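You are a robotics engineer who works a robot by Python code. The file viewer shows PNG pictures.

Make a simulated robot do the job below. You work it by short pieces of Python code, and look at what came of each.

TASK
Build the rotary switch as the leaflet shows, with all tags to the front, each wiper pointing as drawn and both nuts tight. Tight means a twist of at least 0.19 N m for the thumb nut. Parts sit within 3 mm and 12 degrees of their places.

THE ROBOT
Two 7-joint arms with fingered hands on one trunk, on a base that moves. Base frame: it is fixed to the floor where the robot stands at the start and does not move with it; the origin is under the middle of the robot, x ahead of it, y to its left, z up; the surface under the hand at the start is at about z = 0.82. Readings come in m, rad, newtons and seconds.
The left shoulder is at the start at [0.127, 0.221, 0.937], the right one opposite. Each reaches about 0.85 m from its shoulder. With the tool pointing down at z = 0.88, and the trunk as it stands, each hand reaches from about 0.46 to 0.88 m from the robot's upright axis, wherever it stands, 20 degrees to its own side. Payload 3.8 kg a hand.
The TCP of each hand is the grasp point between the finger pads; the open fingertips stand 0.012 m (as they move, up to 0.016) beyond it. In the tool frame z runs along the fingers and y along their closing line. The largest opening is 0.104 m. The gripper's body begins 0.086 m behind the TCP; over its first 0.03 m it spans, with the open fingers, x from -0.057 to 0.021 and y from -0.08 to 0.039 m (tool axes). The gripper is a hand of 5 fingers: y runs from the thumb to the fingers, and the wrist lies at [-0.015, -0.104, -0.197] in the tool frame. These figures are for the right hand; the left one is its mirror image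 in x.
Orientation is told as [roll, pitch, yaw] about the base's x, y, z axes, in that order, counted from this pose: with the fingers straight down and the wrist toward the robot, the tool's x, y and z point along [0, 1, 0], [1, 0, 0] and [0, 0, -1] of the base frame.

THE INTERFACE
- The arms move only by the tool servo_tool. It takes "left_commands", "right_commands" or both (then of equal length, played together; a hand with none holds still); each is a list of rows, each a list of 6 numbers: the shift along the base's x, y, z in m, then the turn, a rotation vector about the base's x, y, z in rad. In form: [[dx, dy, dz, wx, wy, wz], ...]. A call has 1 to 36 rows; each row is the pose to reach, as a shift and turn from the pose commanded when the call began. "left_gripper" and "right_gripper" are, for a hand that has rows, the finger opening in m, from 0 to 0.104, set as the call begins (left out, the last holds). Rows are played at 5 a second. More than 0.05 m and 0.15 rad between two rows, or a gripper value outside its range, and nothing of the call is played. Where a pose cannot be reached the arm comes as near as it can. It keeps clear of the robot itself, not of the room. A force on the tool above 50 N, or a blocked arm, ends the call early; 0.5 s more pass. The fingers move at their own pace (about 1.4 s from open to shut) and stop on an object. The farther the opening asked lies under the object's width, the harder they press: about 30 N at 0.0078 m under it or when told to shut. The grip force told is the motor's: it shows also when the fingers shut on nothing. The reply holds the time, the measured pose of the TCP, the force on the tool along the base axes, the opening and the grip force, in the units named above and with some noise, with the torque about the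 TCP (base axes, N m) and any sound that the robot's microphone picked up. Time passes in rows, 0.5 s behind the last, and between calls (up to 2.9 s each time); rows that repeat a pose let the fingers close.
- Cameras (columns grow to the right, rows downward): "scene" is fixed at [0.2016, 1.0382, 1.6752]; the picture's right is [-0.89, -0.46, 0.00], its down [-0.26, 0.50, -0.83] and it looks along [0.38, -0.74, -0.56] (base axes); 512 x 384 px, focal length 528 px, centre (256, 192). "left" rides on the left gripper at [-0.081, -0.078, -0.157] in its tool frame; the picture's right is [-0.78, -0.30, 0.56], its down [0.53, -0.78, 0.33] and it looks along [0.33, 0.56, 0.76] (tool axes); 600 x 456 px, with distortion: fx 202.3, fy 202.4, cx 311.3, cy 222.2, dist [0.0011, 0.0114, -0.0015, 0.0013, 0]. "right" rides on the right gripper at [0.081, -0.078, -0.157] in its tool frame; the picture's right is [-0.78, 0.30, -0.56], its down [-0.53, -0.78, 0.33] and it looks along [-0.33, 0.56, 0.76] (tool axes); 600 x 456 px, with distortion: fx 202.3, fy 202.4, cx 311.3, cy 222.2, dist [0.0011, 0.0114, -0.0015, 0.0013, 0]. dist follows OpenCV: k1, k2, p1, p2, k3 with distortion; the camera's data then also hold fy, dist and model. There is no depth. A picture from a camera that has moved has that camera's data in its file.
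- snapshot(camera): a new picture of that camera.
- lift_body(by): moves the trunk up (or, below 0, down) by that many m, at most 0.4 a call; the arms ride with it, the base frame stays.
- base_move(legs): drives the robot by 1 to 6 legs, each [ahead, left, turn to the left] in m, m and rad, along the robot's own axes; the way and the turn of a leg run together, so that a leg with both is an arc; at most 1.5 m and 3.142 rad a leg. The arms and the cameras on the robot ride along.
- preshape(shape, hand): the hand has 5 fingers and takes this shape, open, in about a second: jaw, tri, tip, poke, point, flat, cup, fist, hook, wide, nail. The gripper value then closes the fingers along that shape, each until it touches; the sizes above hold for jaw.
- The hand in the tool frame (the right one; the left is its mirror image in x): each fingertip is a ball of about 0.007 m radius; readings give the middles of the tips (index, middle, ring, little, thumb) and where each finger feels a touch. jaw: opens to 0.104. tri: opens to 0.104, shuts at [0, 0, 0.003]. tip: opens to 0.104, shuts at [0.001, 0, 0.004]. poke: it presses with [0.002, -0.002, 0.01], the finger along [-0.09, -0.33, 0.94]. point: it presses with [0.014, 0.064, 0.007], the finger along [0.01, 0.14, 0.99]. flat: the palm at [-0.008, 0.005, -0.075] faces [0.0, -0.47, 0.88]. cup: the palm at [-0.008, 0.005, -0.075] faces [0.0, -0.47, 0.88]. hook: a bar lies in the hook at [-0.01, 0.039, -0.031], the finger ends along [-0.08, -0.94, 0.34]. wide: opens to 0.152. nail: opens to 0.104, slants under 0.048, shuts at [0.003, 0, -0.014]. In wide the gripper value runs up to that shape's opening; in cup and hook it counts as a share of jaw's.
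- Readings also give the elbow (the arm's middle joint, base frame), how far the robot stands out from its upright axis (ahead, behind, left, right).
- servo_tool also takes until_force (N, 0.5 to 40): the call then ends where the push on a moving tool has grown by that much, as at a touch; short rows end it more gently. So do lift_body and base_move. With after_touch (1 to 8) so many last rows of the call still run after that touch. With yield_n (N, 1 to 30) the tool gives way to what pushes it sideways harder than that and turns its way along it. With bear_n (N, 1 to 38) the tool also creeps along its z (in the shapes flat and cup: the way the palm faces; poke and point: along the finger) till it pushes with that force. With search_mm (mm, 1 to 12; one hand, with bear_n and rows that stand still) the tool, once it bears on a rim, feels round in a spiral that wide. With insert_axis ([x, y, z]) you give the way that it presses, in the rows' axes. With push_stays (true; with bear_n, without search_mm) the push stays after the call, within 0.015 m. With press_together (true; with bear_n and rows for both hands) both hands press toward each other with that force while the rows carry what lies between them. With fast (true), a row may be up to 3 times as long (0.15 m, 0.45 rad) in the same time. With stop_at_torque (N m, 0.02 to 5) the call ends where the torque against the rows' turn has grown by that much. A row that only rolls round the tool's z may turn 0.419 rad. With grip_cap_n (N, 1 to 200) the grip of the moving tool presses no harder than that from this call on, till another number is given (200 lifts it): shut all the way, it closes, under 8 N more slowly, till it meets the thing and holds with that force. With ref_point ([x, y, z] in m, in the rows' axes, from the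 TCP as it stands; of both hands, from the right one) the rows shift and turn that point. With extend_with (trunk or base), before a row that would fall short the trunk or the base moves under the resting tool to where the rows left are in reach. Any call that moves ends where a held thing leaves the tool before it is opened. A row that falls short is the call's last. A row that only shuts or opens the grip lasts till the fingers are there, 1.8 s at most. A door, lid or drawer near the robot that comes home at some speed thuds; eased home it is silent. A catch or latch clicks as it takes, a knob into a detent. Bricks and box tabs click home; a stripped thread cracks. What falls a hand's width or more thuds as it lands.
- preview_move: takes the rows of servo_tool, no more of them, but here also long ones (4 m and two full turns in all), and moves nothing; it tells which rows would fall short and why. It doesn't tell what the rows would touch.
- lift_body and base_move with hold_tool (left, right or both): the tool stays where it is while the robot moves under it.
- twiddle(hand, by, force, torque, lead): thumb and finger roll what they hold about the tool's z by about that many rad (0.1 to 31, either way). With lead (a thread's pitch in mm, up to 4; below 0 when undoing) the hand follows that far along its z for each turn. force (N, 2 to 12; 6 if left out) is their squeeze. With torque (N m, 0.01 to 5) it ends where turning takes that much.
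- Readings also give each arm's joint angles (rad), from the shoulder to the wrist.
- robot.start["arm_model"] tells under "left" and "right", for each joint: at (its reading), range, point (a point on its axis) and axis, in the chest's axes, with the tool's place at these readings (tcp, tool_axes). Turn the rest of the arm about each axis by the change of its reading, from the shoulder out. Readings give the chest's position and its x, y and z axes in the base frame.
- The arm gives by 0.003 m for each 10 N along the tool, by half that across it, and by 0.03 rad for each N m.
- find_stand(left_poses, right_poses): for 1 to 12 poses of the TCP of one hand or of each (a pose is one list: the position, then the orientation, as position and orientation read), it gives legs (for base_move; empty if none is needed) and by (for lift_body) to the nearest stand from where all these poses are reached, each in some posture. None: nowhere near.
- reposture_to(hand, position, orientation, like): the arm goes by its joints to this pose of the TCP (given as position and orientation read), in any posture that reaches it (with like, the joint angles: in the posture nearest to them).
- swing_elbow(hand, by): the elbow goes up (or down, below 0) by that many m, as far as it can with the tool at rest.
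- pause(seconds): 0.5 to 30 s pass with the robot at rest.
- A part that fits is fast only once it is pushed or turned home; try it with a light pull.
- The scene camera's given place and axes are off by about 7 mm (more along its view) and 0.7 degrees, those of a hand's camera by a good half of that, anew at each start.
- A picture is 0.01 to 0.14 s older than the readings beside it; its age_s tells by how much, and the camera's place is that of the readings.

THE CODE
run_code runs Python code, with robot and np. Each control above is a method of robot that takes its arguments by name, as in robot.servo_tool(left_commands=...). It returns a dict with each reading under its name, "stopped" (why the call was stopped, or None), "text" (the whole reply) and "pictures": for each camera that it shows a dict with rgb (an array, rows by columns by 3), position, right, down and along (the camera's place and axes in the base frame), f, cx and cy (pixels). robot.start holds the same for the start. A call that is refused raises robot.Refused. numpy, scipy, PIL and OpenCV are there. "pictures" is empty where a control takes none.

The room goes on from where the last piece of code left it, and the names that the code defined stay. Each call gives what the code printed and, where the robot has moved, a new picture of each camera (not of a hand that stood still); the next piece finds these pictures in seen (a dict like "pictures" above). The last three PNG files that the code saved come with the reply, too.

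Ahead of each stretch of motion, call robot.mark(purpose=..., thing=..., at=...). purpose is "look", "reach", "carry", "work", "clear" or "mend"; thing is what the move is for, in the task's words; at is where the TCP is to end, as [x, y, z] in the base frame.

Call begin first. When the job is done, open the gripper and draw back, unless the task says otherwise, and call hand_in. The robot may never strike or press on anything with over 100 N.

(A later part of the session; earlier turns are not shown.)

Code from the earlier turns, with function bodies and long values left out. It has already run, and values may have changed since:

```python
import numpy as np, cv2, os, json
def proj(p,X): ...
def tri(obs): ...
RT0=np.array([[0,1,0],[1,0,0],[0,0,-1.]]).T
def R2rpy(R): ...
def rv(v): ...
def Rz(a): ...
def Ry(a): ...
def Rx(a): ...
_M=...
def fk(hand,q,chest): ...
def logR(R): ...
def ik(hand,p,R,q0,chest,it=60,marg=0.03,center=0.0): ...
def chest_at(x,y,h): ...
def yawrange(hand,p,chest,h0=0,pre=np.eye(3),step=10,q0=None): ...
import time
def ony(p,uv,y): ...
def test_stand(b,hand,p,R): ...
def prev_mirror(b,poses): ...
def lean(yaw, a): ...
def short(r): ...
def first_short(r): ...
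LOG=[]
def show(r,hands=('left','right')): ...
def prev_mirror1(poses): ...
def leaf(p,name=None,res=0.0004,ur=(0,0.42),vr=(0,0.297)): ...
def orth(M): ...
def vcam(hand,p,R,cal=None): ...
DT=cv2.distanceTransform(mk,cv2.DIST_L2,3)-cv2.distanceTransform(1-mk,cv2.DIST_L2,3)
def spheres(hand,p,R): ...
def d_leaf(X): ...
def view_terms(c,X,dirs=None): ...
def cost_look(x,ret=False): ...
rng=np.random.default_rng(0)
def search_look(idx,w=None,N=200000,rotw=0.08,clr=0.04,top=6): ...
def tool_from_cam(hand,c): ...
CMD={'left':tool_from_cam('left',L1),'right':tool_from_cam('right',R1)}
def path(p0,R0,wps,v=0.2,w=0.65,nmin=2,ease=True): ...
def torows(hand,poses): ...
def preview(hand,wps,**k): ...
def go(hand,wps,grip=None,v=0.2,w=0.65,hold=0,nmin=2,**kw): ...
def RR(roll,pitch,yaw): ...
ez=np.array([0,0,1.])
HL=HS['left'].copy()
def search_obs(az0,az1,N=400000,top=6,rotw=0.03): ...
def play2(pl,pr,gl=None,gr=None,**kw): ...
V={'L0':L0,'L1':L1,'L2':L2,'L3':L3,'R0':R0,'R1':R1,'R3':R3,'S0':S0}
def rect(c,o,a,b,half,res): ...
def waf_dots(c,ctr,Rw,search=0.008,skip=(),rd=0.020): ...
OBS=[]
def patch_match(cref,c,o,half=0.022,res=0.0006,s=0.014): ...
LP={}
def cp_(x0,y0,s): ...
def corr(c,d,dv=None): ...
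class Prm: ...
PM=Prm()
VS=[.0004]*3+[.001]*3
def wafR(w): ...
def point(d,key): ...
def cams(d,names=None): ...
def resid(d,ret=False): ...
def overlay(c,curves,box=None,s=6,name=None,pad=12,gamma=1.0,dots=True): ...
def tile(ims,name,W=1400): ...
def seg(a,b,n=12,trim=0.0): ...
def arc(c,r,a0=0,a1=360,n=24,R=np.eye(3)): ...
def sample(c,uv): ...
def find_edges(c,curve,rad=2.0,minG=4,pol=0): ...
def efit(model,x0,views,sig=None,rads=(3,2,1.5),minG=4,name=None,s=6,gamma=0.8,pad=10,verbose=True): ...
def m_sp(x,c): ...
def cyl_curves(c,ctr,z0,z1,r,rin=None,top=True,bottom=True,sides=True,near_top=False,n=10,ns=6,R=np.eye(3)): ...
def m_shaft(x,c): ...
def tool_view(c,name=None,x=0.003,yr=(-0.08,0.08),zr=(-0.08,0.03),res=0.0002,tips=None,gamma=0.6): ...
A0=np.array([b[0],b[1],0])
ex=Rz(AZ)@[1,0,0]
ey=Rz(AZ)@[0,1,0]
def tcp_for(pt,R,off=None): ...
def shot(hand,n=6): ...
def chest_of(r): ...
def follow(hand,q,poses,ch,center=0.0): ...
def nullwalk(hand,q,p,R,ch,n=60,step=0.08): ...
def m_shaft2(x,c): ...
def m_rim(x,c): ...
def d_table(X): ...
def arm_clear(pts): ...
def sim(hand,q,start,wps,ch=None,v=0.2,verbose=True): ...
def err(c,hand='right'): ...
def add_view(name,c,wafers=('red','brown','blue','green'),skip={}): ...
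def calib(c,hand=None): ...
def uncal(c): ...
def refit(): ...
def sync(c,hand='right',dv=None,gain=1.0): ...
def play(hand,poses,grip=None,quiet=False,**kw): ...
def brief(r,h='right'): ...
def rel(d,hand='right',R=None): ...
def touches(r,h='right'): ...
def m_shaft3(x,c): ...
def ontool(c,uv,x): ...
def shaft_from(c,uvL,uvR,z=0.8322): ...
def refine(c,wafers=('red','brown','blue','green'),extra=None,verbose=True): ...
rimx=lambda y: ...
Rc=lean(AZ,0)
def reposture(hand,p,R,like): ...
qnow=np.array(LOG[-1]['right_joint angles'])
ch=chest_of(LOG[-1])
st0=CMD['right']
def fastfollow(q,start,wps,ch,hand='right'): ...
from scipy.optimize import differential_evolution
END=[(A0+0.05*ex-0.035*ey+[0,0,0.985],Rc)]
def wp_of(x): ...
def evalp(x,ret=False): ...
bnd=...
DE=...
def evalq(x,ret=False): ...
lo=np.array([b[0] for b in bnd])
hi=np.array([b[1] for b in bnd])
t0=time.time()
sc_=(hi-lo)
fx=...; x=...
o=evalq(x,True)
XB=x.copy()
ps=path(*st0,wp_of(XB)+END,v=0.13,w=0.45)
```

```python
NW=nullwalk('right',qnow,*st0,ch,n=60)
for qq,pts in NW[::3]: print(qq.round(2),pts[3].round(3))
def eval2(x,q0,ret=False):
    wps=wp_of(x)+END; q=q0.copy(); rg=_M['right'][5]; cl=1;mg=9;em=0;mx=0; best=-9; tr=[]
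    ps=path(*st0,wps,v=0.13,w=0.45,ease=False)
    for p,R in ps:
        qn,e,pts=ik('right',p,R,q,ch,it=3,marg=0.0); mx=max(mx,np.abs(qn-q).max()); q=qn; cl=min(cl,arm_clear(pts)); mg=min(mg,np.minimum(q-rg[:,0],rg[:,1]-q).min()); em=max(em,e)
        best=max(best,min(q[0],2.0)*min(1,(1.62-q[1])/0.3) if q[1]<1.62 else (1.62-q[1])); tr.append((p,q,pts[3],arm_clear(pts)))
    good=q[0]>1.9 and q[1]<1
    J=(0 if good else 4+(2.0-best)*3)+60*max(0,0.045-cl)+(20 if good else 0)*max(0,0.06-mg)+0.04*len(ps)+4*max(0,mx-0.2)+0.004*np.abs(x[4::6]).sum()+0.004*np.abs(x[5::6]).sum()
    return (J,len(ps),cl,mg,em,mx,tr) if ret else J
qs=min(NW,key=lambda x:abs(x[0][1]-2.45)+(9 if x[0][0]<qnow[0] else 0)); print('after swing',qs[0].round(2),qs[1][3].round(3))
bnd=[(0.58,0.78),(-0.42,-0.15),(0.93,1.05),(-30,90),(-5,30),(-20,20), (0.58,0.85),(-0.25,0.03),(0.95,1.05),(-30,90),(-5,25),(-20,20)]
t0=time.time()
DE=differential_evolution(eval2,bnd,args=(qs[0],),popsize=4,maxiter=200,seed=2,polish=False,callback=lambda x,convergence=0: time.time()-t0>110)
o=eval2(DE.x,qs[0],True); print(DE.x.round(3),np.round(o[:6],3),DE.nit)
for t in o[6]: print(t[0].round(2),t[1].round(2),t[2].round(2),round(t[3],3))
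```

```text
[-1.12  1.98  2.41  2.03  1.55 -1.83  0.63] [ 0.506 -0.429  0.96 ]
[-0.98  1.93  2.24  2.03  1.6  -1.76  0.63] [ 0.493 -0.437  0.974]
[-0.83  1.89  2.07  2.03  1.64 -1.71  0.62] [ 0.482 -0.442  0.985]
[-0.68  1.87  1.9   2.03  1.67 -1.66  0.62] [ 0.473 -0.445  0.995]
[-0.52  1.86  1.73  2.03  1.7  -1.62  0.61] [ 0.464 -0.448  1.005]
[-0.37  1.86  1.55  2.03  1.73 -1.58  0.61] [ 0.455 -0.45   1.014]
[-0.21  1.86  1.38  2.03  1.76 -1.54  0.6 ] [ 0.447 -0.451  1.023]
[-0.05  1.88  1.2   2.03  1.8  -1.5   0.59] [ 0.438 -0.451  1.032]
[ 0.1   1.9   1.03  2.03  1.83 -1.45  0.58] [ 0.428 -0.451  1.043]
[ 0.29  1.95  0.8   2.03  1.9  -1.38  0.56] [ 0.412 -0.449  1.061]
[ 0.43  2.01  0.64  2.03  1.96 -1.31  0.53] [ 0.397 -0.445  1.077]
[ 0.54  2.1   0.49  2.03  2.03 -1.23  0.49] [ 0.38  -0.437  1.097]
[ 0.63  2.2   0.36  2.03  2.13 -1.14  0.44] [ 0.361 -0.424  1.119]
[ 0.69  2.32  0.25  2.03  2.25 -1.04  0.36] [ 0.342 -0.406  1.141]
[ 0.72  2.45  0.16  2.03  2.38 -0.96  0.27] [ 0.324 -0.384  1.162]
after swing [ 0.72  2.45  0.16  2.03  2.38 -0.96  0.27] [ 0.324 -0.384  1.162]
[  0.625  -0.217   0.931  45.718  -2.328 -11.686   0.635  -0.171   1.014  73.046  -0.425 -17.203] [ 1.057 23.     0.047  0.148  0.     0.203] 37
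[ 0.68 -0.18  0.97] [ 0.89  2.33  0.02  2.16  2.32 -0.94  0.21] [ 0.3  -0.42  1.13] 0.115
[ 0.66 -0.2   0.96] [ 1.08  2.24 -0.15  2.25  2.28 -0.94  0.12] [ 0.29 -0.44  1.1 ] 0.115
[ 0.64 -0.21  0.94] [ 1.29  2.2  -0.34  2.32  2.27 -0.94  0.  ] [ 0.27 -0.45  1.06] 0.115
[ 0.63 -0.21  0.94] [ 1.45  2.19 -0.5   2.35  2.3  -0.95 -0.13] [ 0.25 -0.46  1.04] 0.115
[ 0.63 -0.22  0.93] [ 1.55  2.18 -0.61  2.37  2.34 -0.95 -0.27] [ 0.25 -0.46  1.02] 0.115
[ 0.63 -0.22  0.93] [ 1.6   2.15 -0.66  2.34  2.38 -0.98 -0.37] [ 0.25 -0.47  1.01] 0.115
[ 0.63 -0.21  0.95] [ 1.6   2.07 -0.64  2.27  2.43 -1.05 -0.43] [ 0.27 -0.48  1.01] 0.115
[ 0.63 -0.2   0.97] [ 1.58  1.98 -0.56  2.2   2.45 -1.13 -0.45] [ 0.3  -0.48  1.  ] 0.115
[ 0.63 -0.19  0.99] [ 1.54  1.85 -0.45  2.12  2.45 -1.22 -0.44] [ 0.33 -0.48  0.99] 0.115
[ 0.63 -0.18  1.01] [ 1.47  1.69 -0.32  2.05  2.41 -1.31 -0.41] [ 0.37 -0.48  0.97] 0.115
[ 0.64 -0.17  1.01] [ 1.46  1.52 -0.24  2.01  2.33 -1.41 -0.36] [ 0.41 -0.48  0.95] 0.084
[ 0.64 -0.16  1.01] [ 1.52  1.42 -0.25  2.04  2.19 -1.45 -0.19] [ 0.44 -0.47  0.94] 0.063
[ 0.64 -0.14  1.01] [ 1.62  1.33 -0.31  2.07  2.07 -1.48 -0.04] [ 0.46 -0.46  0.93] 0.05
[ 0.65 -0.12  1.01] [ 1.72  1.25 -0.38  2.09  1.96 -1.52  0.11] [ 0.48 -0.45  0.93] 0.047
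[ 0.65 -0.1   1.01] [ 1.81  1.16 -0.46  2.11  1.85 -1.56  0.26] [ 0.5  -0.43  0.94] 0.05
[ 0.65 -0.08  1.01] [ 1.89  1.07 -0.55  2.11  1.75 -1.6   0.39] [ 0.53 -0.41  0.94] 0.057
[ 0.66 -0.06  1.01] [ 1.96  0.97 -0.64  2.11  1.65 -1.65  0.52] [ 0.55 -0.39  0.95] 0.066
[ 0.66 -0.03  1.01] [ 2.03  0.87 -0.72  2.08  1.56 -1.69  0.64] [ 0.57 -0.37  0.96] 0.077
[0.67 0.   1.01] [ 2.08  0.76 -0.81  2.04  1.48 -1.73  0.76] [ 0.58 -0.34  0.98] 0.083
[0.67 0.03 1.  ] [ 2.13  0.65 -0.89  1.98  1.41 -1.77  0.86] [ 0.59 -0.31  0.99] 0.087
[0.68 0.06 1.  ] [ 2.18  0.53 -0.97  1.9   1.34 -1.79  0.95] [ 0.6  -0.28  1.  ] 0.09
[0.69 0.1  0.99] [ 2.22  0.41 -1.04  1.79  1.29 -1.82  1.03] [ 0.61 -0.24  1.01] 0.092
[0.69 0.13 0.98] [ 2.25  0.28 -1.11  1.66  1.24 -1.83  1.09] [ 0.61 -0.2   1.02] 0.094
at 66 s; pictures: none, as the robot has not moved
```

```python
r=robot.swing_elbow(hand='right',by=0.115); LOG.append({k:v for k,v in r.items() if k!='pictures'}); print(r['right_joint angles'],r['right_elbow'],r['right_width'],r.get('right_touch'),r['text'][-120:])
q0=np.array(r['right_joint angles']); ch=chest_of(r)
lo=np.array([b[0] for b in bnd]); hi=np.array([b[1] for b in bnd]); lo[2]=0.945
x=np.clip(DE.x.copy(),lo,hi); fx=eval2(x,q0); t0=time.time(); sc_=(hi-lo)
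while time.time()-t0<60:
    m=rng.random(12)<0.3; xn=np.clip(x+m*rng.normal(0,1,12)*sc_*rng.choice([0.03,0.1,0.2]),lo,hi); fn=eval2(xn,q0)
    if fn<fx: x,fx=xn,fn
o=eval2(x,q0,True); print(x.round(3),np.round(o[:6],3))
for t in o[6][::2]: print(t[0].round(2),t[1].round(2),t[2].round(2),round(t[3],3))
XB=x.copy()
ps=path(*st0,wp_of(XB)+END+[(A0+0.02*ex+[0,0,0.968],Rc),(A0+[0,0,0.957],Rc)],v=0.13,w=0.45); print(len(ps))
print(robot.preview_move(right_commands=torows('right',ps[:36]))['text'][:300])
```

```text
[0.719, 2.494, 0.134, 2.023, 2.438, -0.929, 0.232] [0.3191, -0.3771, 1.1699] 0.0043 [[0.0015, 0.0021, -0.0122], None, None, None, [0.0014, -0.0058, -0.014]] 141, 0.9532]
chest axes: [[0.895, 0.1615, -0.4158], [-0.1774, 0.9841, 0.0003], [0.4093, 0.0735, 0.9094]]
stops so far: 1
[  0.631  -0.227   0.949  42.325  -0.125 -10.975   0.63   -0.19    1.012  74.78   -0.036 -14.973] [ 1.064 24.     0.046  0.169  0.     0.197]
[ 0.68 -0.19  0.98] [ 0.89  2.38  0.    2.14  2.38 -0.92  0.15] [ 0.3  -0.41  1.14] 0.116
[ 0.64 -0.22  0.96] [ 1.28  2.23 -0.34  2.27  2.35 -0.96 -0.06] [ 0.26 -0.45  1.07] 0.116
[ 0.63 -0.23  0.95] [ 1.51  2.18 -0.56  2.29  2.41 -0.99 -0.3 ] [ 0.25 -0.46  1.03] 0.116
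[ 0.63 -0.22  0.97] [ 1.52  2.05 -0.54  2.19  2.47 -1.11 -0.44] [ 0.28 -0.48  1.02] 0.116
[ 0.63 -0.21  1.  ] [ 1.45  1.88 -0.39  2.07  2.49 -1.26 -0.49] [ 0.33 -0.48  1.  ] 0.116
[ 0.63 -0.19  1.01] [ 1.3   1.6  -0.11  1.98  2.4  -1.44 -0.45] [ 0.39 -0.48  0.96] 0.106
[ 0.63 -0.17  1.01] [ 1.48  1.4  -0.18  2.04  2.17 -1.52 -0.15] [ 0.44 -0.47  0.94] 0.059
[ 0.64 -0.13  1.01] [ 1.69  1.25 -0.34  2.1   1.96 -1.58  0.13] [ 0.48 -0.45  0.93] 0.046
[ 0.65 -0.09  1.01] [ 1.87  1.07 -0.51  2.12  1.76 -1.65  0.41] [ 0.52 -0.42  0.94] 0.055
[ 0.66 -0.04  1.01] [ 2.01  0.87 -0.7   2.1   1.57 -1.73  0.66] [ 0.56 -0.37  0.96] 0.074
[0.67 0.03 1.  ] [ 2.12  0.65 -0.87  1.99  1.41 -1.79  0.87] [ 0.59 -0.31  0.98] 0.086
[0.69 0.1  0.99] [ 2.2   0.41 -1.03  1.8   1.28 -1.83  1.03] [ 0.61 -0.24  1.01] 0.091
29
every row is in reach
right fingertips at the last pose, as now bent (base frame): [[0.641, 0.156, 0.97], [0.635, 0.141, 1.013], [0.64, 0.124, 1.02], [0.643, 0.113, 1.025], [0.624, 0.147, 0.971]]
at 68 s; pictures: scene
```

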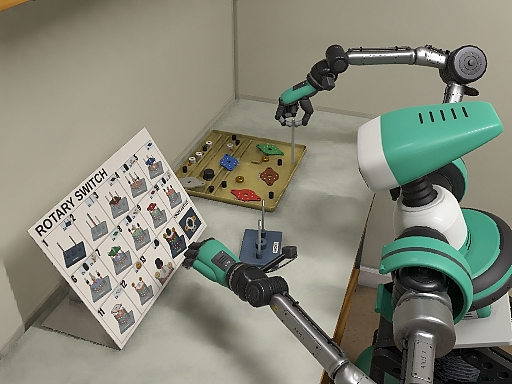

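```python
robot.mark(purpose='carry',thing='the shaft',at=[float(A0[0]),float(A0[1]),0.926])
r=play('right',ps+[ps[-1]]*2)
print(touches(r),r['right_joint angles'])
R17=shot('right'); L4=shot('left')
tile([overlay(R17,[],box=(150,150,400,380),s=4,gamma=0.7),overlay(L4,[],box=(470,20,600,310),s=3,gamma=0.7)],'a.png',W=1500)
```

```text
t 74.6 p [634.7 149.2 954.9] cmd [634.8 149.8 957. ] F [-0.3, 0.13, -0.7] T [-0.01, -0.02, -0.01] w 0.0031 g 5.2 elb [ 0.6  -0.21  1.04]
    idx [  4.6   7.2 -12.8] thumb [  3.2 -12.1 -15.2] touch [[0.0013, 0.0021, -0.0125], None, None, None, [0.0009, -0.0055, -0.0119]]
[array([636.2, 151.2, 967.4]), None, None, None, array([629.2, 148.2, 966.8])] [2.328, 0.288, -1.241, 1.836, 1.354, -1.766, 1.321]
at 75 s; pictures: scene, right, a.png
```

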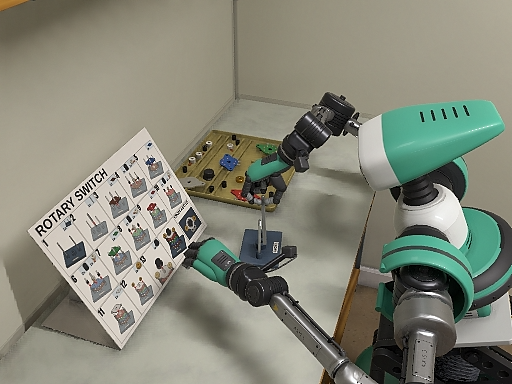

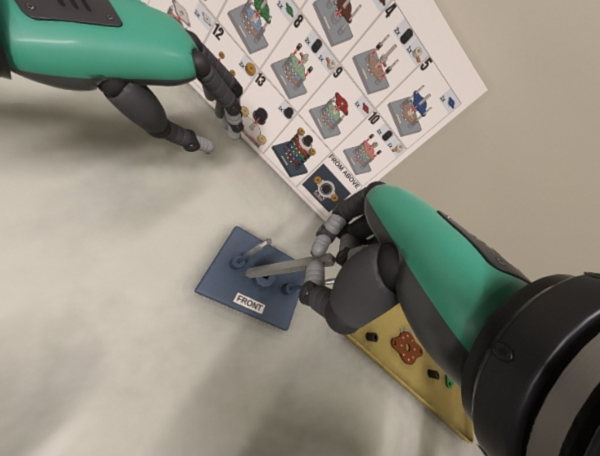

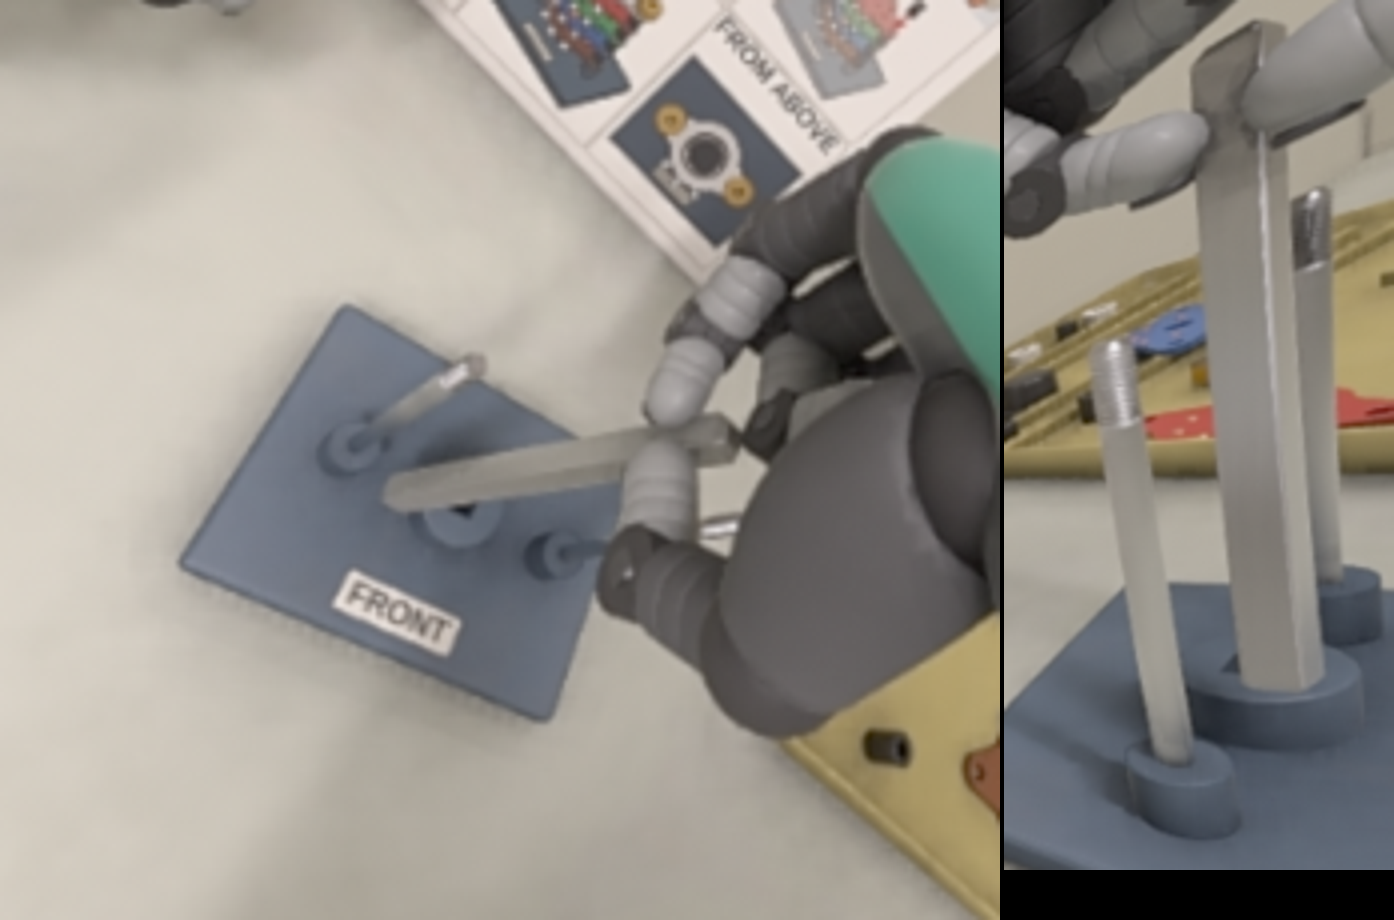

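```python
def leaf_pts(c,ref='L3',maxn=40):
    X=[];U=[];K=[]
    Cr=cams(PM.v,[ref])[ref]
    pl=PM.v['lfpl']
    for k in LP:
        o=point(PM.v,k); uv0=proj(c,o)
        if not(15<uv0[0]<585 and 15<uv0[1]<440) or (o-c['position'])@c['along']<0.03: continue
        if c['hand']=='right' and DT[int(uv0[1]),599-int(uv0[0])+22 if uv0[0]>23 else 599]<12: continue
        uv=patch_match(Cr,c,o,s=0.006)
        if uv is not None and np.linalg.norm(uv-uv0)<5: X.append(o);U.append(uv);K.append(k)
    return X,U,K
for nm,c in (('R17',R17),('L4',L4)):
    X,U,K=leaf_pts(c); print(nm,len(X),np.median(np.array(U)-proj(c,np.array(X)),0))
    V[nm]=c['raw']; PM.add('v_'+nm,np.zeros(6),VS)
    for k,uv in zip(K,U): OBS.append((nm,k,uv,0.3))
f=cp_(150,150,4)
for key,xy in [('stL',(477,362)),('lab0',(352,569)),('lab1',(330,606)),('lab2',(447,657)),('lab3',(462,620))]: OBS.append(('R17',('base',key),f(*xy),0.4))
VS=[.0007]*3+[.0015]*3
for k in PM.pri:
    if isinstance(k,str) and k.startswith('v_'): PM.pri[k]=(np.zeros(6),np.array(VS))
refit(); C=cams(PM.v)
def m_base(x,c,parts='plhbs'):
    # x: cx,cy,yaw, ztop_plate, halfx, halfy, z_hub, r_hub, r_boss, r_stud, z_stud, dx_plate
    R=rv([0,0,x[2]]); o=np.array([x[0],x[1],0]); P_=lambda a,b,z:o+R@np.array([a,b,z]); v=R.T@(c['position']-o); out=[]
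    if 'p' in parts:
        hx,hy,dx=x[4],x[5],x[11]
        for a,b_,vis in (((dx+hx,hy),(dx+hx,-hy),v[0]<dx+hx),((dx-hx,hy),(dx-hx,-hy),v[0]>dx-hx),((dx+hx,hy),(dx-hx,hy),v[1]<hy),((dx+hx,-hy),(dx-hx,-hy),v[1]>-hy)):
            z=x[3] if vis else x[12]
            out.append(seg(P_(*a,z),P_(*b_,z),16,0.06))
    if 'h' in parts: out+=cyl_curves(c,o,x[3],x[6],x[7],near_top=True,sides=False)
    for s in (1,-1):
        if 'b' in parts: out+=cyl_curves(c,P_(0,0.04*s,0),x[3],x[6],x[8],top=False,near_top=True,sides=True,ns=4,n=7)
        if 's' in parts:
            out+=cyl_curves(c,P_(0,0.04*s,0),x[6]+0.004,x[10],x[9],top=False,bottom=False,ns=14)
            out+=cyl_curves(c,P_(0,0.04*s,0),x[6],x[10]-0.0003,x[9]*0.7,top=True,bottom=False,sides=False,n=4)
    return out
b=PM.v['base']; ims=[]
BX=efit(m_base,[b[0],b[1],b[2],0.8345,0.046,0.065,b[3],0.015,0.008,0.003,b[5],0,0.823],[C['L1'],C['L3'],C['L0']],[.001,.001,.01,.003,.003,.003,.002,.003,.002,.001,.002,.002,.003],rads=(4,3,2,1.5),name=ims,s=4,pad=5)
tile(ims,'a.png',W=1500)
```

```text
R17 18 [ 2.2511 -0.2662]
L4 29 [-0.4794  0.9056]
t 12 50.82164135732347
L0 50 rms 0.11 max 0.32 ('base', 'boL')
L1 37 rms 0.12 max 0.71 ('base', 'boL')
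R0 32 rms 0.1 max 0.28 ('green', 0)
R1 34 rms 0.08 max 0.21 ('green', 2)
R3 29 rms 0.1 max 0.32 ('green', 0)
L2 17 rms 0.04 max 0.1 ('lf', 1, 1)
S0 21 rms 0.09 max 0.27 ('lf', 1, 1)
L3 37 rms 0.15 max 0.6 ('base', 'stL')
R5 32 rms 0.09 max 0.21 ('blue', 2)
R6 24 rms 0.07 max 0.16 ('blue', 4)
R17 23 rms 0.12 max 0.36 ('base', 'stL')
L4 29 rms 0.06 max 0.21 ('lf', 6, 2)
m_left [ 0.4 -1.7  2.7  0.3 -4.3  3.4] +- [0.9 0.8 0.8 1.5 1.5 1.4]
m_right [-1.3  1.   7.2  0.4  0.6 -6.8] +- [0.9 1.  0.9 1.5 1.6 1.4]
m_scene [ 0.1 -0.4  1.4  7.7 -6.7  2.8] +- [5.7 5.3 4.9 3.7 4.4 5.1]
v_L0 [0.1 0.1 0.3 0.5 0.1 0.4] +- 
v_L1 [-0.2  0.2  0.3  0.1  0.1  0.7] +- 
v_L2 [-0.3 -0.2 -0.4 -0.1  0.1  0.1] +- 
v_L3 [-0.5  0.1 -0.3  0.1 -0.3 -0. ] +- 
v_R0 [-0.2 -0.6 -0.3 -1.2  0.3 -0.3] +- 
v_R1 [ 0.  -0.4  0.3  0.1  0.  -1. ] +- 
v_R3 [-0.2  0.6  1.1  1.2 -0.3  0.5] +- 
red [775.3 -34.  827.6  -9.1  -0.5   0.7] +- [0.9 0.8 0.8 2.8 2.6 2.6]
brown [  759.1  -153.3   827.8 -1096.1     0.4     0.2] +- [1.  0.8 0.8 3.4 2.7 2.8]
blue [ 898.4 -154.7  835.9 2221.6    0.6   -0.2] +- [1.1 0.9 0.8 4.1 2.7 2.7]
green [ 821.  -283.4  834.6 3251.5    1.8  138.5] +- [1.1 0.9 0.8 5.  9.4 9.4]
rd [19.9] +- [0.]
base [635.4 150.3 358.5 848.  848.3 944.4  39.9   4.2 834.2] +- [0.7 0.7 3.1 0.9 0.9 0.9 0.2 0.1 1.4]
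v_R5 [ 0.6 -0.6 -0.4 -0.4 -0.1 -1.4] +- 
v_R6 [ 0.1  0.9 -0.1  0.3 -0.1 -0.3] +- 
v_R17 [-0.4  0.6 -1.1 -0.   1.2  1.8] +- 
v_L4 [ 1.  -0.7  0.6 -0.2 -0.1 -1.3] +- 
[635.6 150.3 358.9 831.6  47.8  64.9 847.5  13.4   7.2   2.9 944.6  -0.2 820.1] +- [0.  0.  0.5 0.1 0.1 0.1 0.1 0.1 0.1 0.  0.1 0.1 0.2] rms 0.21
at 75 s; pictures: none, as the robot has not moved
```

View /workdir/runs/start0/a.png

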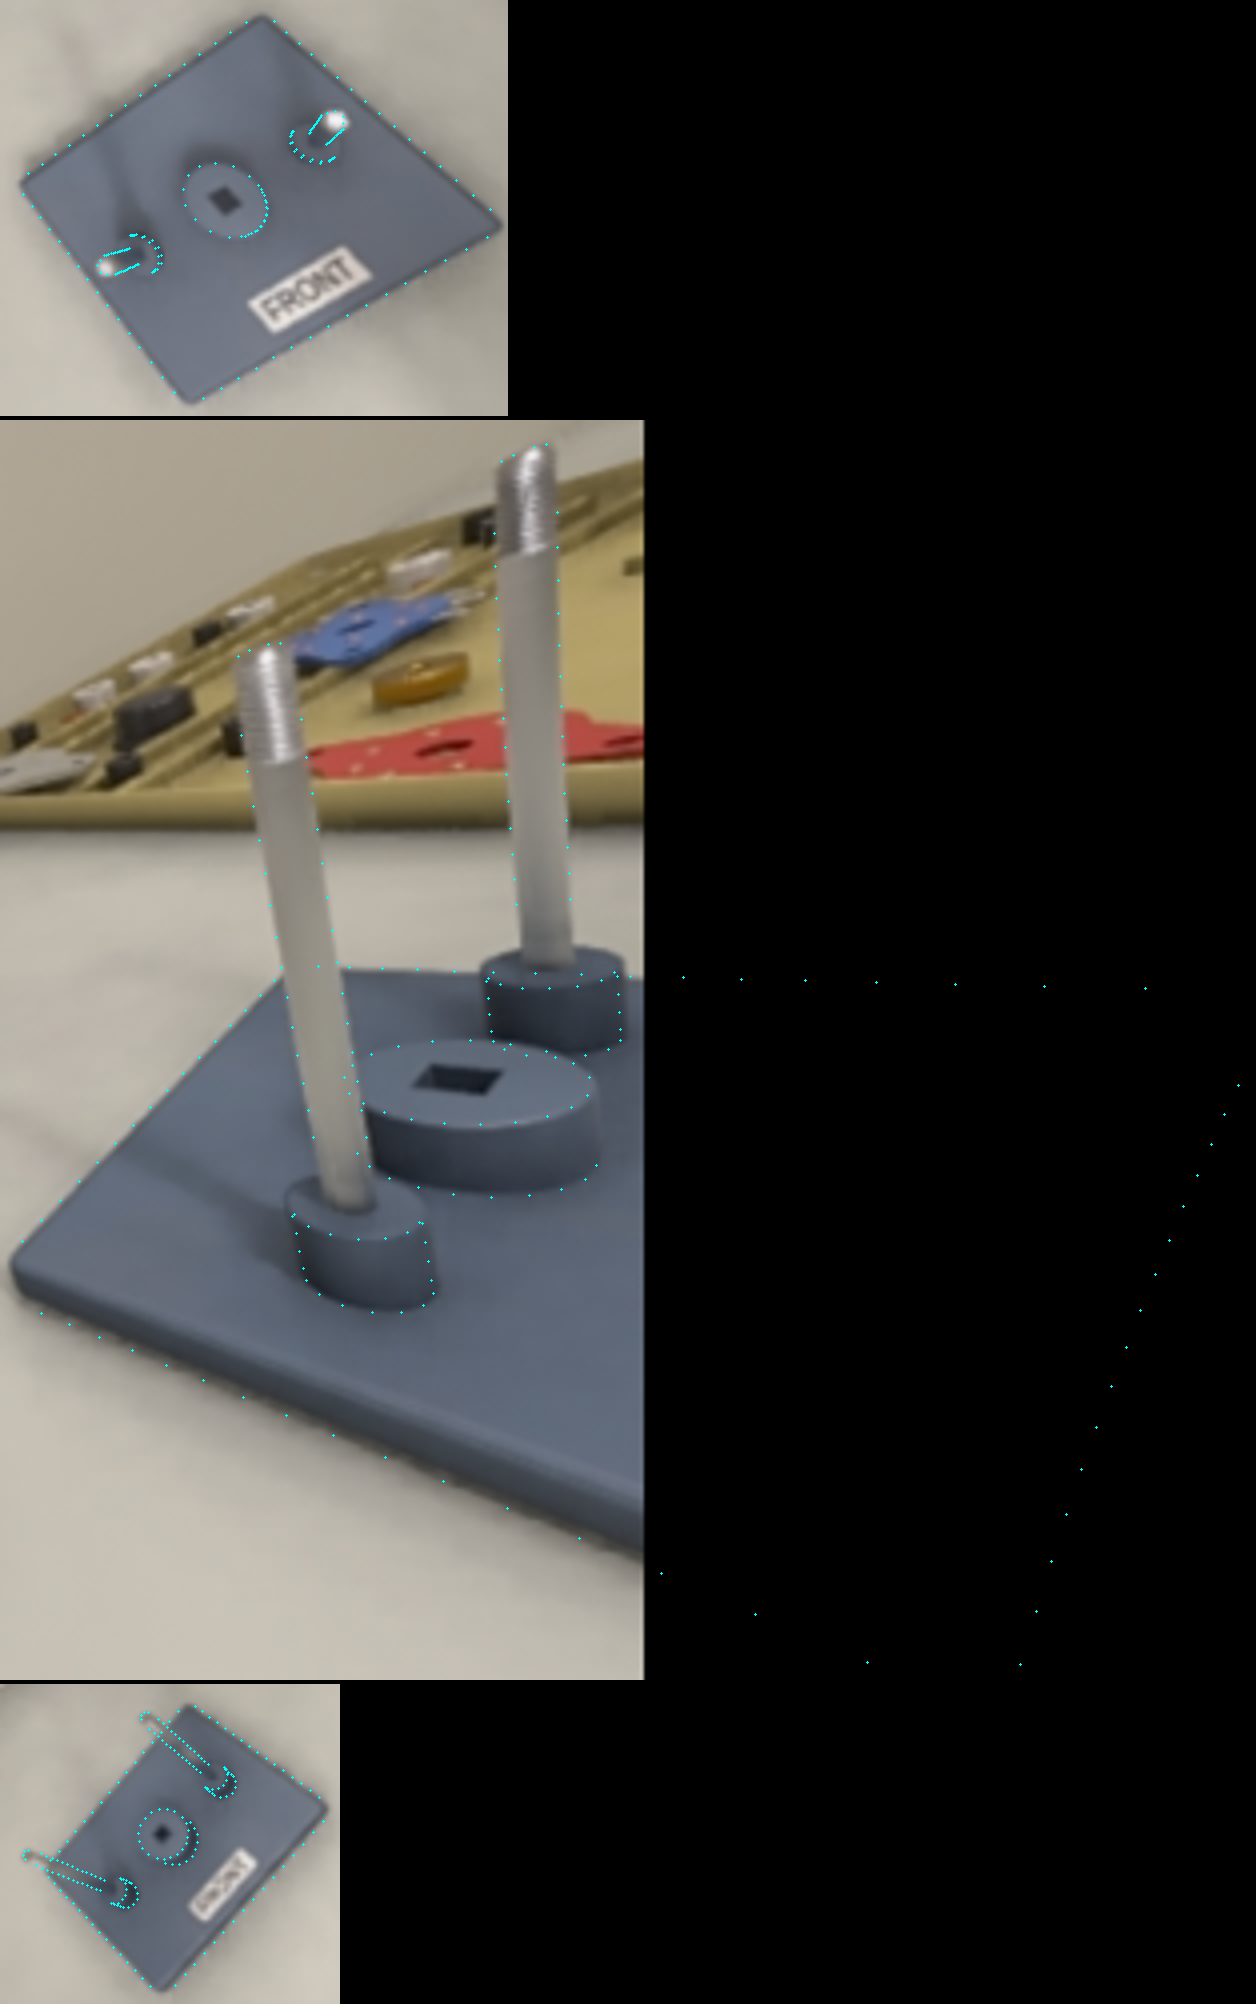

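```python
A0=np.array([BX[0],BX[1],0]); AZ=np.degrees(BX[2]); ex=Rz(AZ)@[1,0,0]; ey=Rz(AZ)@[0,1,0]; RA=Rz(AZ); ZH=BX[6]; ZS=BX[10]
def loc(X): return ((np.array(X)-A0)@RA*1000).round(1)
def shR(x): return RA@rv([x[3],x[4],0])@rv([0,0,x[5]])
def m_bar(x,c,w=0.004,L=0.12,s0=0.06,s1=0.78,ends='bt',ridge=True):
    R=shR(x); o=A0+RA@np.array([x[0],x[1],0])+[0,0,x[2]]; P_=lambda a,b,z:o+R@np.array([a,b,z]); v=R.T@(c['position']-o)
    sx,sy_=np.sign(v[0]),np.sign(v[1]); k=w-0.0003; out=[]
    for a,b_ in ((sx*k,-sy_*k),(-sx*k,sy_*k)): out.append(seg(P_(a,b_,L*s0),P_(a,b_,L*s1),22))
    if ridge: out.append(seg(P_(sx*k,sy_*k,L*s0),P_(sx*k,sy_*k,L*s1),14))
    if 'b' in ends: out+=[seg(P_(sx*k,-k,0.0003),P_(sx*k,k,0.0003),5,0.2),seg(P_(-k,sy_*k,0.0003),P_(k,sy_*k,0.0003),5,0.2)]
    if 't' in ends:
        t=-1 if v[2]>L else 1
        out+=[seg(P_(t*sx*k,-k,L-.0003),P_(t*sx*k,k,L-.0003),4,0.2),seg(P_(-k,t*sy_*k,L-.0003),P_(k,t*sy_*k,L-.0003),4,0.2)]
    return out
fr=cp_(150,150,4); fl=lambda X,Y:cp_(470,20,3)(X-1004,Y)
B_,e=tri([(C['R17'],fr(398,492)),(C['L4'],fl(1283,677))]); T_,e2=tri([(C['R17'],fr(718,440)),(C['L4'],fl(1238,45))]); print(loc(B_),e,loc(T_),e2,np.linalg.norm(T_-B_))
d=RA.T@(T_-B_); d/=np.linalg.norm(d); bl=loc(B_)/1000
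ims=[]
xs=efit(m_bar,[bl[0],bl[1],bl[2],-d[1],d[0],0],[C['R17'],C['L4']],[.005,.005,.005,.05,.05,.2],rads=(3,2,1.5),name=ims,s=5)
print(np.degrees(xs[3:])); tile(ims,'a.png')
```

```text
[-11.4  24.7 864. ] [array([-0.1,  0.3]), array([-1.1, -0.2])] [ -3.2  -3.7 978.2] [array([ 0.1, -0.3]), array([ 0.9, -0.3])] 0.11797112140513409
[ -12.4   26.8  864.5  270.4   85.2 -139.6] +- [0.1 0.2 0.1 3.  1.1 6.4] rms 0.27
[15.4919  4.8799 -7.9986]
at 75 s; pictures: a.png
```

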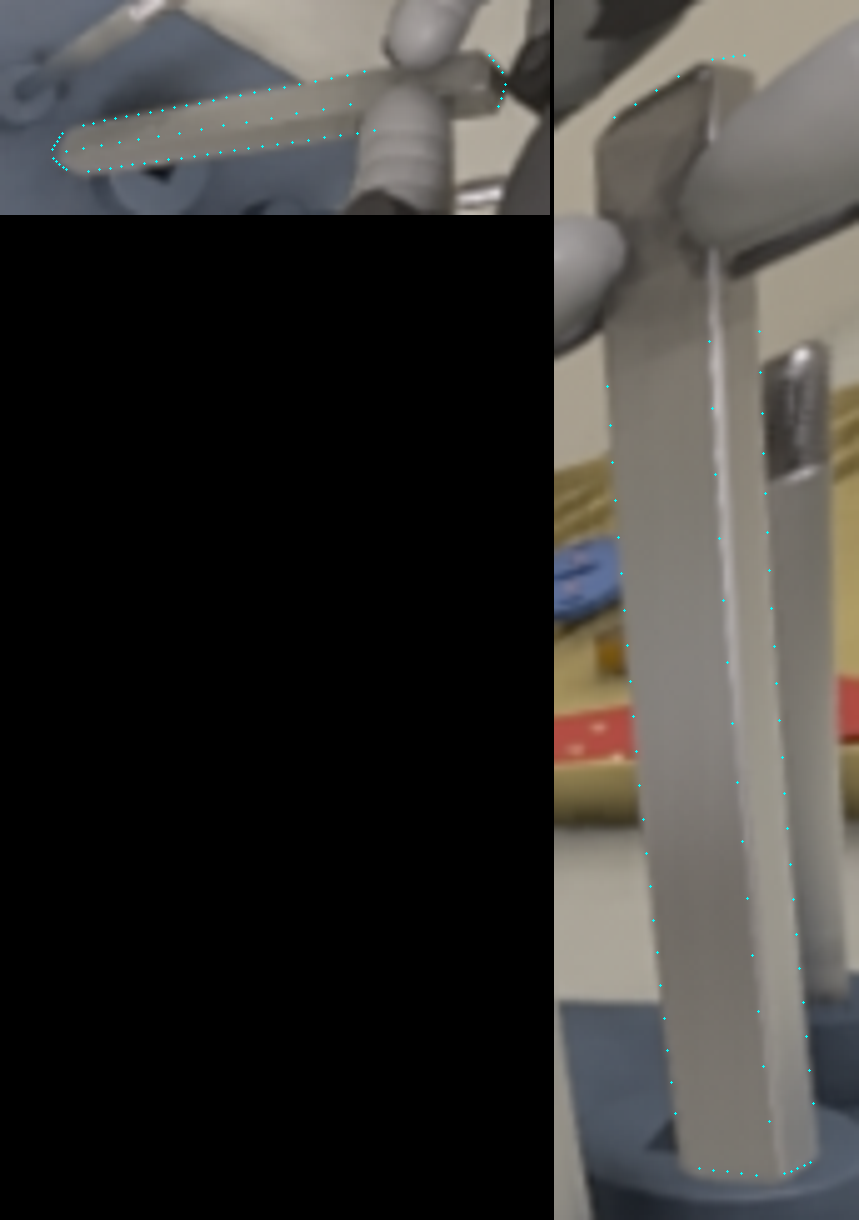

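```python
def apply_T(cur_o,cur_R,des_o,des_R,hand='right'):
    Q=des_R@cur_R.T; p,R=CMD[hand]; return des_o+Q@(p-cur_o),Q@R
def sh_o(x): return A0+RA@np.array([x[0],x[1],0])+[0,0,x[2]]
def clear_left(p,R):
    X,rr=spheres('right',p,R); S=CMD['left'][0]+HL[:,:3]@CMD['left'][1].T
    return (np.linalg.norm(X[:,None]-S[None],axis=2)-rr[:,None]-HL[None,:,3]).min().round(3)
tg=apply_T(sh_o(xs),shR(xs),A0+[0,0,ZH+0.007],RA); print(tg[0],np.degrees(R2rpy(tg[1])),clear_left(*tg))
sim('right',np.array(LOG[-1]['right_joint angles']),CMD['right'],[tg,(tg[0]-[0,0,0.02],tg[1])])
r=go('right',[tg],v=0.03,w=0.22,hold=3); print(touches(r))
def base_refine(c,parts='hbs',leaflet=True,occ=None,verbose=True,drop=()):
    """correct one hand view on the leaflet's texture (and nothing that moves)"""
    X,U,K=leaf_pts(c)
    return refine(c,(),extra=(X,U),verbose=verbose)
def look2(n=6):
    return base_refine(shot('right',n)),base_refine(shot('left',n))
def bar_fit(x0,cs,name='a.png',rads=(4,3,2,1.5),**k):
    ims=[]; x=efit(lambda x,c:m_bar(x,c,**k),x0,cs,[.003,.003,.003,.05,.05,.1],rads=rads)
    print('tilt/turn deg',np.degrees(x[3:]).round(1))
    for c in cs: ims.append(overlay(c,m_bar(x,c,**k)+m_base(BX,c,'hbs'),s=4 if c['hand']=='left' else 6,gamma=0.8,pad=6))
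    tile(ims,name); return x
Rr,Ll=look2(); err(Rr)
xs2=bar_fit([0,0,ZH+0.007,0,0,0],[Rr,Ll])
```

```text
[0.6391 0.1508 0.9514] [-15.5221  -4.843   29.136 ] 0.069
    [0.639 0.151 0.951] q [ 2.41  0.22 -1.33  1.84  1.26 -1.79  1.14] elbow [ 0.59 -0.19  1.06] clear 0.105 limit 0.21 err 0.0001
    [0.639 0.151 0.931] q [ 2.38  0.22 -1.36  1.88  1.24 -1.78  1.17] elbow [ 0.6  -0.19  1.05] clear 0.107 limit 0.22 err 0.0001
t 77.3 p [639.9 150.1 950.5] cmd [639.1 150.8 951.4] F [-0.01, 0.57, -0.77] T [-0.02, 0.0, 0.0] w 0.0031 g 5.7 elb [ 0.59 -0.19  1.07]
    idx [  4.6   7.2 -12.8] thumb [  3.2 -12.1 -15.2] touch [[0.0026, 0.0022, -0.0116], None, None, None, [0.0014, -0.0051, -0.0125]]
[array([638.3, 155.7, 961.1]), None, None, None, array([632.3, 151.3, 961.7])]
refine n 18 [-0.2 -0.6  0.2 -0.2 -0.3 -0.1] rms 0.08
refine n 29 [ 0.7 -0.7  1.3  0.3 -0.6 -1.4] rms 0.05
pose err mm [ 2.1  0.7 -1.4] deg [-0.09 -0.07 -0.06]
[ -0.    4.5 855.2  34.2   7.9  23.8] +- [ 0.1  0.2  0.1  2.7  1.4 11.5] rms 0.18
tilt/turn deg [2.  0.5 1.4]
at 77 s; pictures: scene, right, a.png
```

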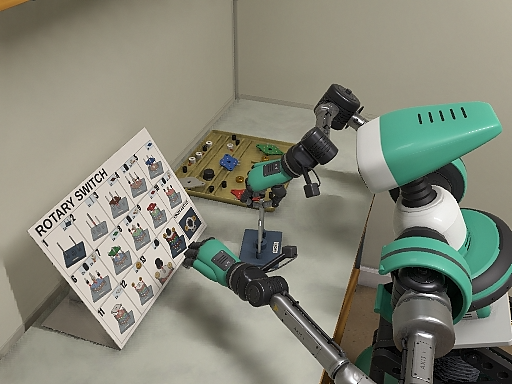

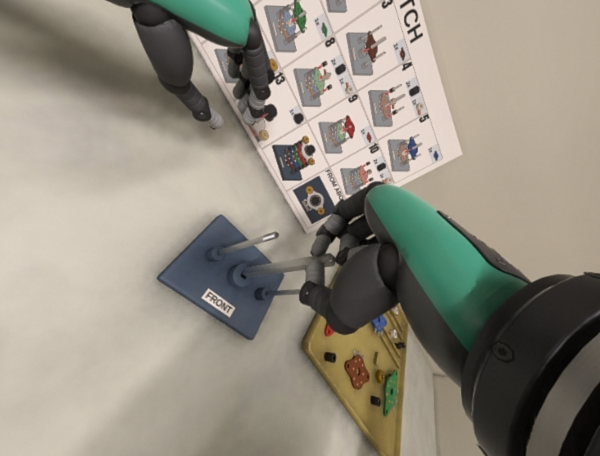

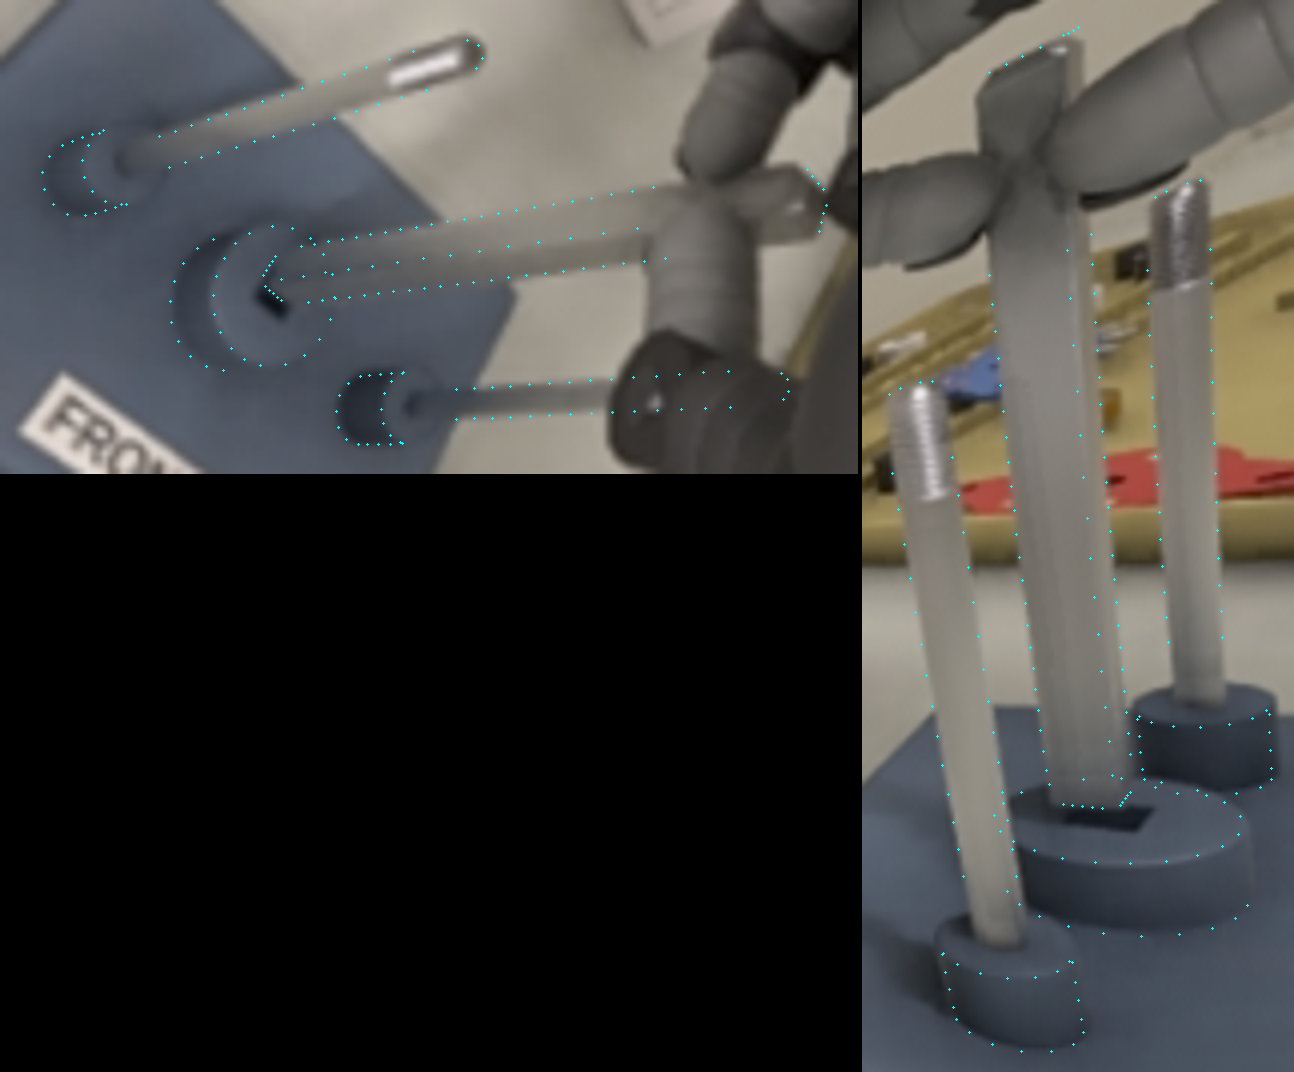

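```python
tg=apply_T(sh_o(xs2),shR(xs2),A0+[0,0,ZH+0.0025],RA)
r=go('right',[tg],v=0.012,w=0.1,hold=3)
Rr,Ll=look2(); err(Rr)
xs3=bar_fit([0,0,ZH+0.0025,0,0,0],[Rr,Ll],rads=(2.5,2,1.5))
```

```text
t 78.9 p [639.6 149.4 944. ] cmd [638.8 149.3 946.4] F [0.0, 0.13, -0.43] T [-0.01, -0.03, -0.04] w 0.0031 g 4.8 elb [ 0.58 -0.19  1.09]
    idx [  4.6   7.2 -12.8] thumb [  3.2 -12.1 -15.2] touch [[0.0021, 0.0023, -0.0116], None, None, None, [0.0008, -0.0063, -0.0118]]
refine n 18 [-0.1 -0.  -0.4  0.5  0.7  0. ] rms 0.07
refine n 29 [ 1.  -0.7  1.1  0.1 -0.5 -1.5] rms 0.05
pose err mm [ 1.3  1.2 -1.3] deg [-0.01  0.33 -0.04]
[ -1.2   2.1 849.2  26.2  12.9 -10.9] +- [ 0.1  0.2  0.1  3.4  1.5 11.8] rms 0.21
tilt/turn deg [ 1.5  0.7 -0.6]
at 79 s; pictures: scene, right, a.png
```

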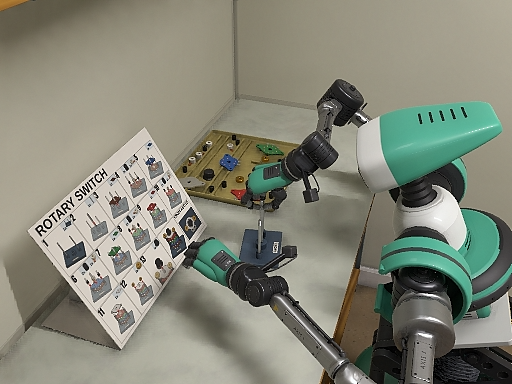

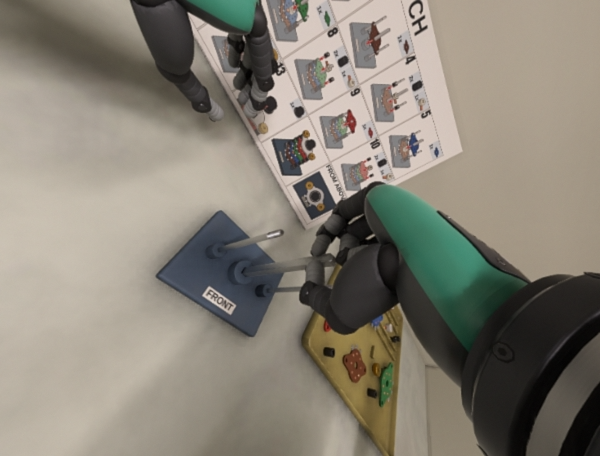

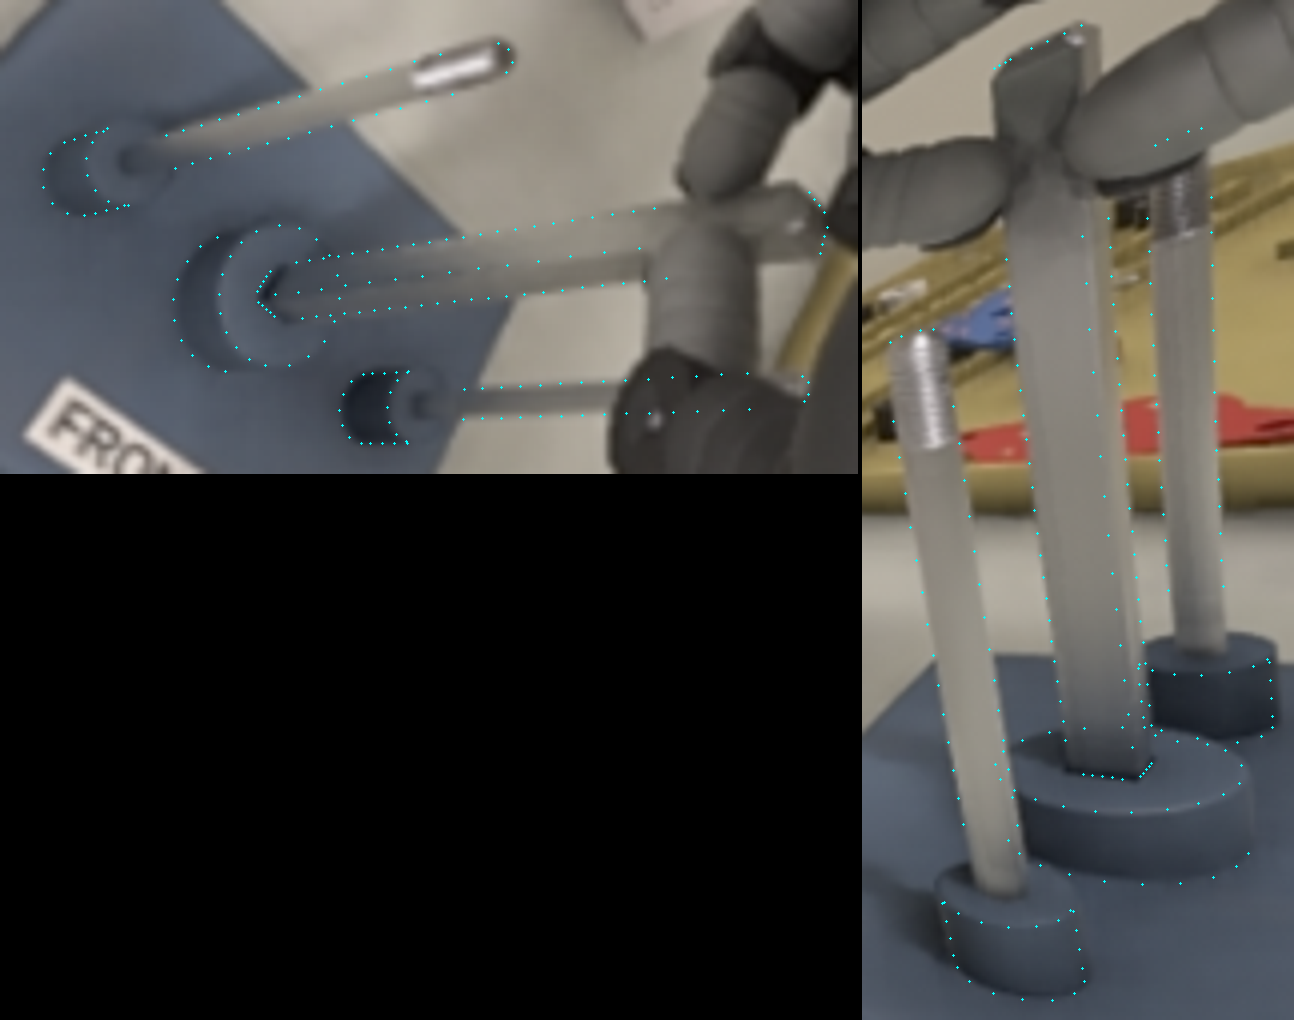

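```python
sq=[seg(A0+0.0043*(a*ex+b*ey)+ZH*ez,A0+0.0043*(c_*ex+d*ey)+ZH*ez,6) for (a,b),(c_,d) in (((1,1),(1,-1)),((1,-1),(-1,-1)),((-1,-1),(-1,1)),((-1,1),(1,1)))]
ims=[]
for c,s in ((Rr,22),(Ll,16)):
    u=proj(c,A0+ZH*ez).astype(int); h=15 if c is Rr else 21; box=(u[0]-h,u[1]-h,u[0]+h,u[1]+h)
    ims+=[overlay(c,[],box=box,s=s,gamma=0.7),overlay(c,sq,box=box,s=s,gamma=0.7)]
tile(ims,'a.png')
# pose of the shaft in the hand, from the earlier clear views
x4=efit(lambda x,c:m_bar(x,c,ends='t'),xs3,[Rr,Ll],[.003,.003,.003,.05,.05,.1],rads=(2,1.5)); print(np.degrees(x4[3:]))
```

```text
[ -0.5   0.5 849.7   2.4   2.8 -25.8] +- [ 0.2  0.7  0.1  8.6  2.9 13. ] rms 0.18
[ 0.1366  0.1604 -1.4791]
at 79 s; pictures: a.png
```

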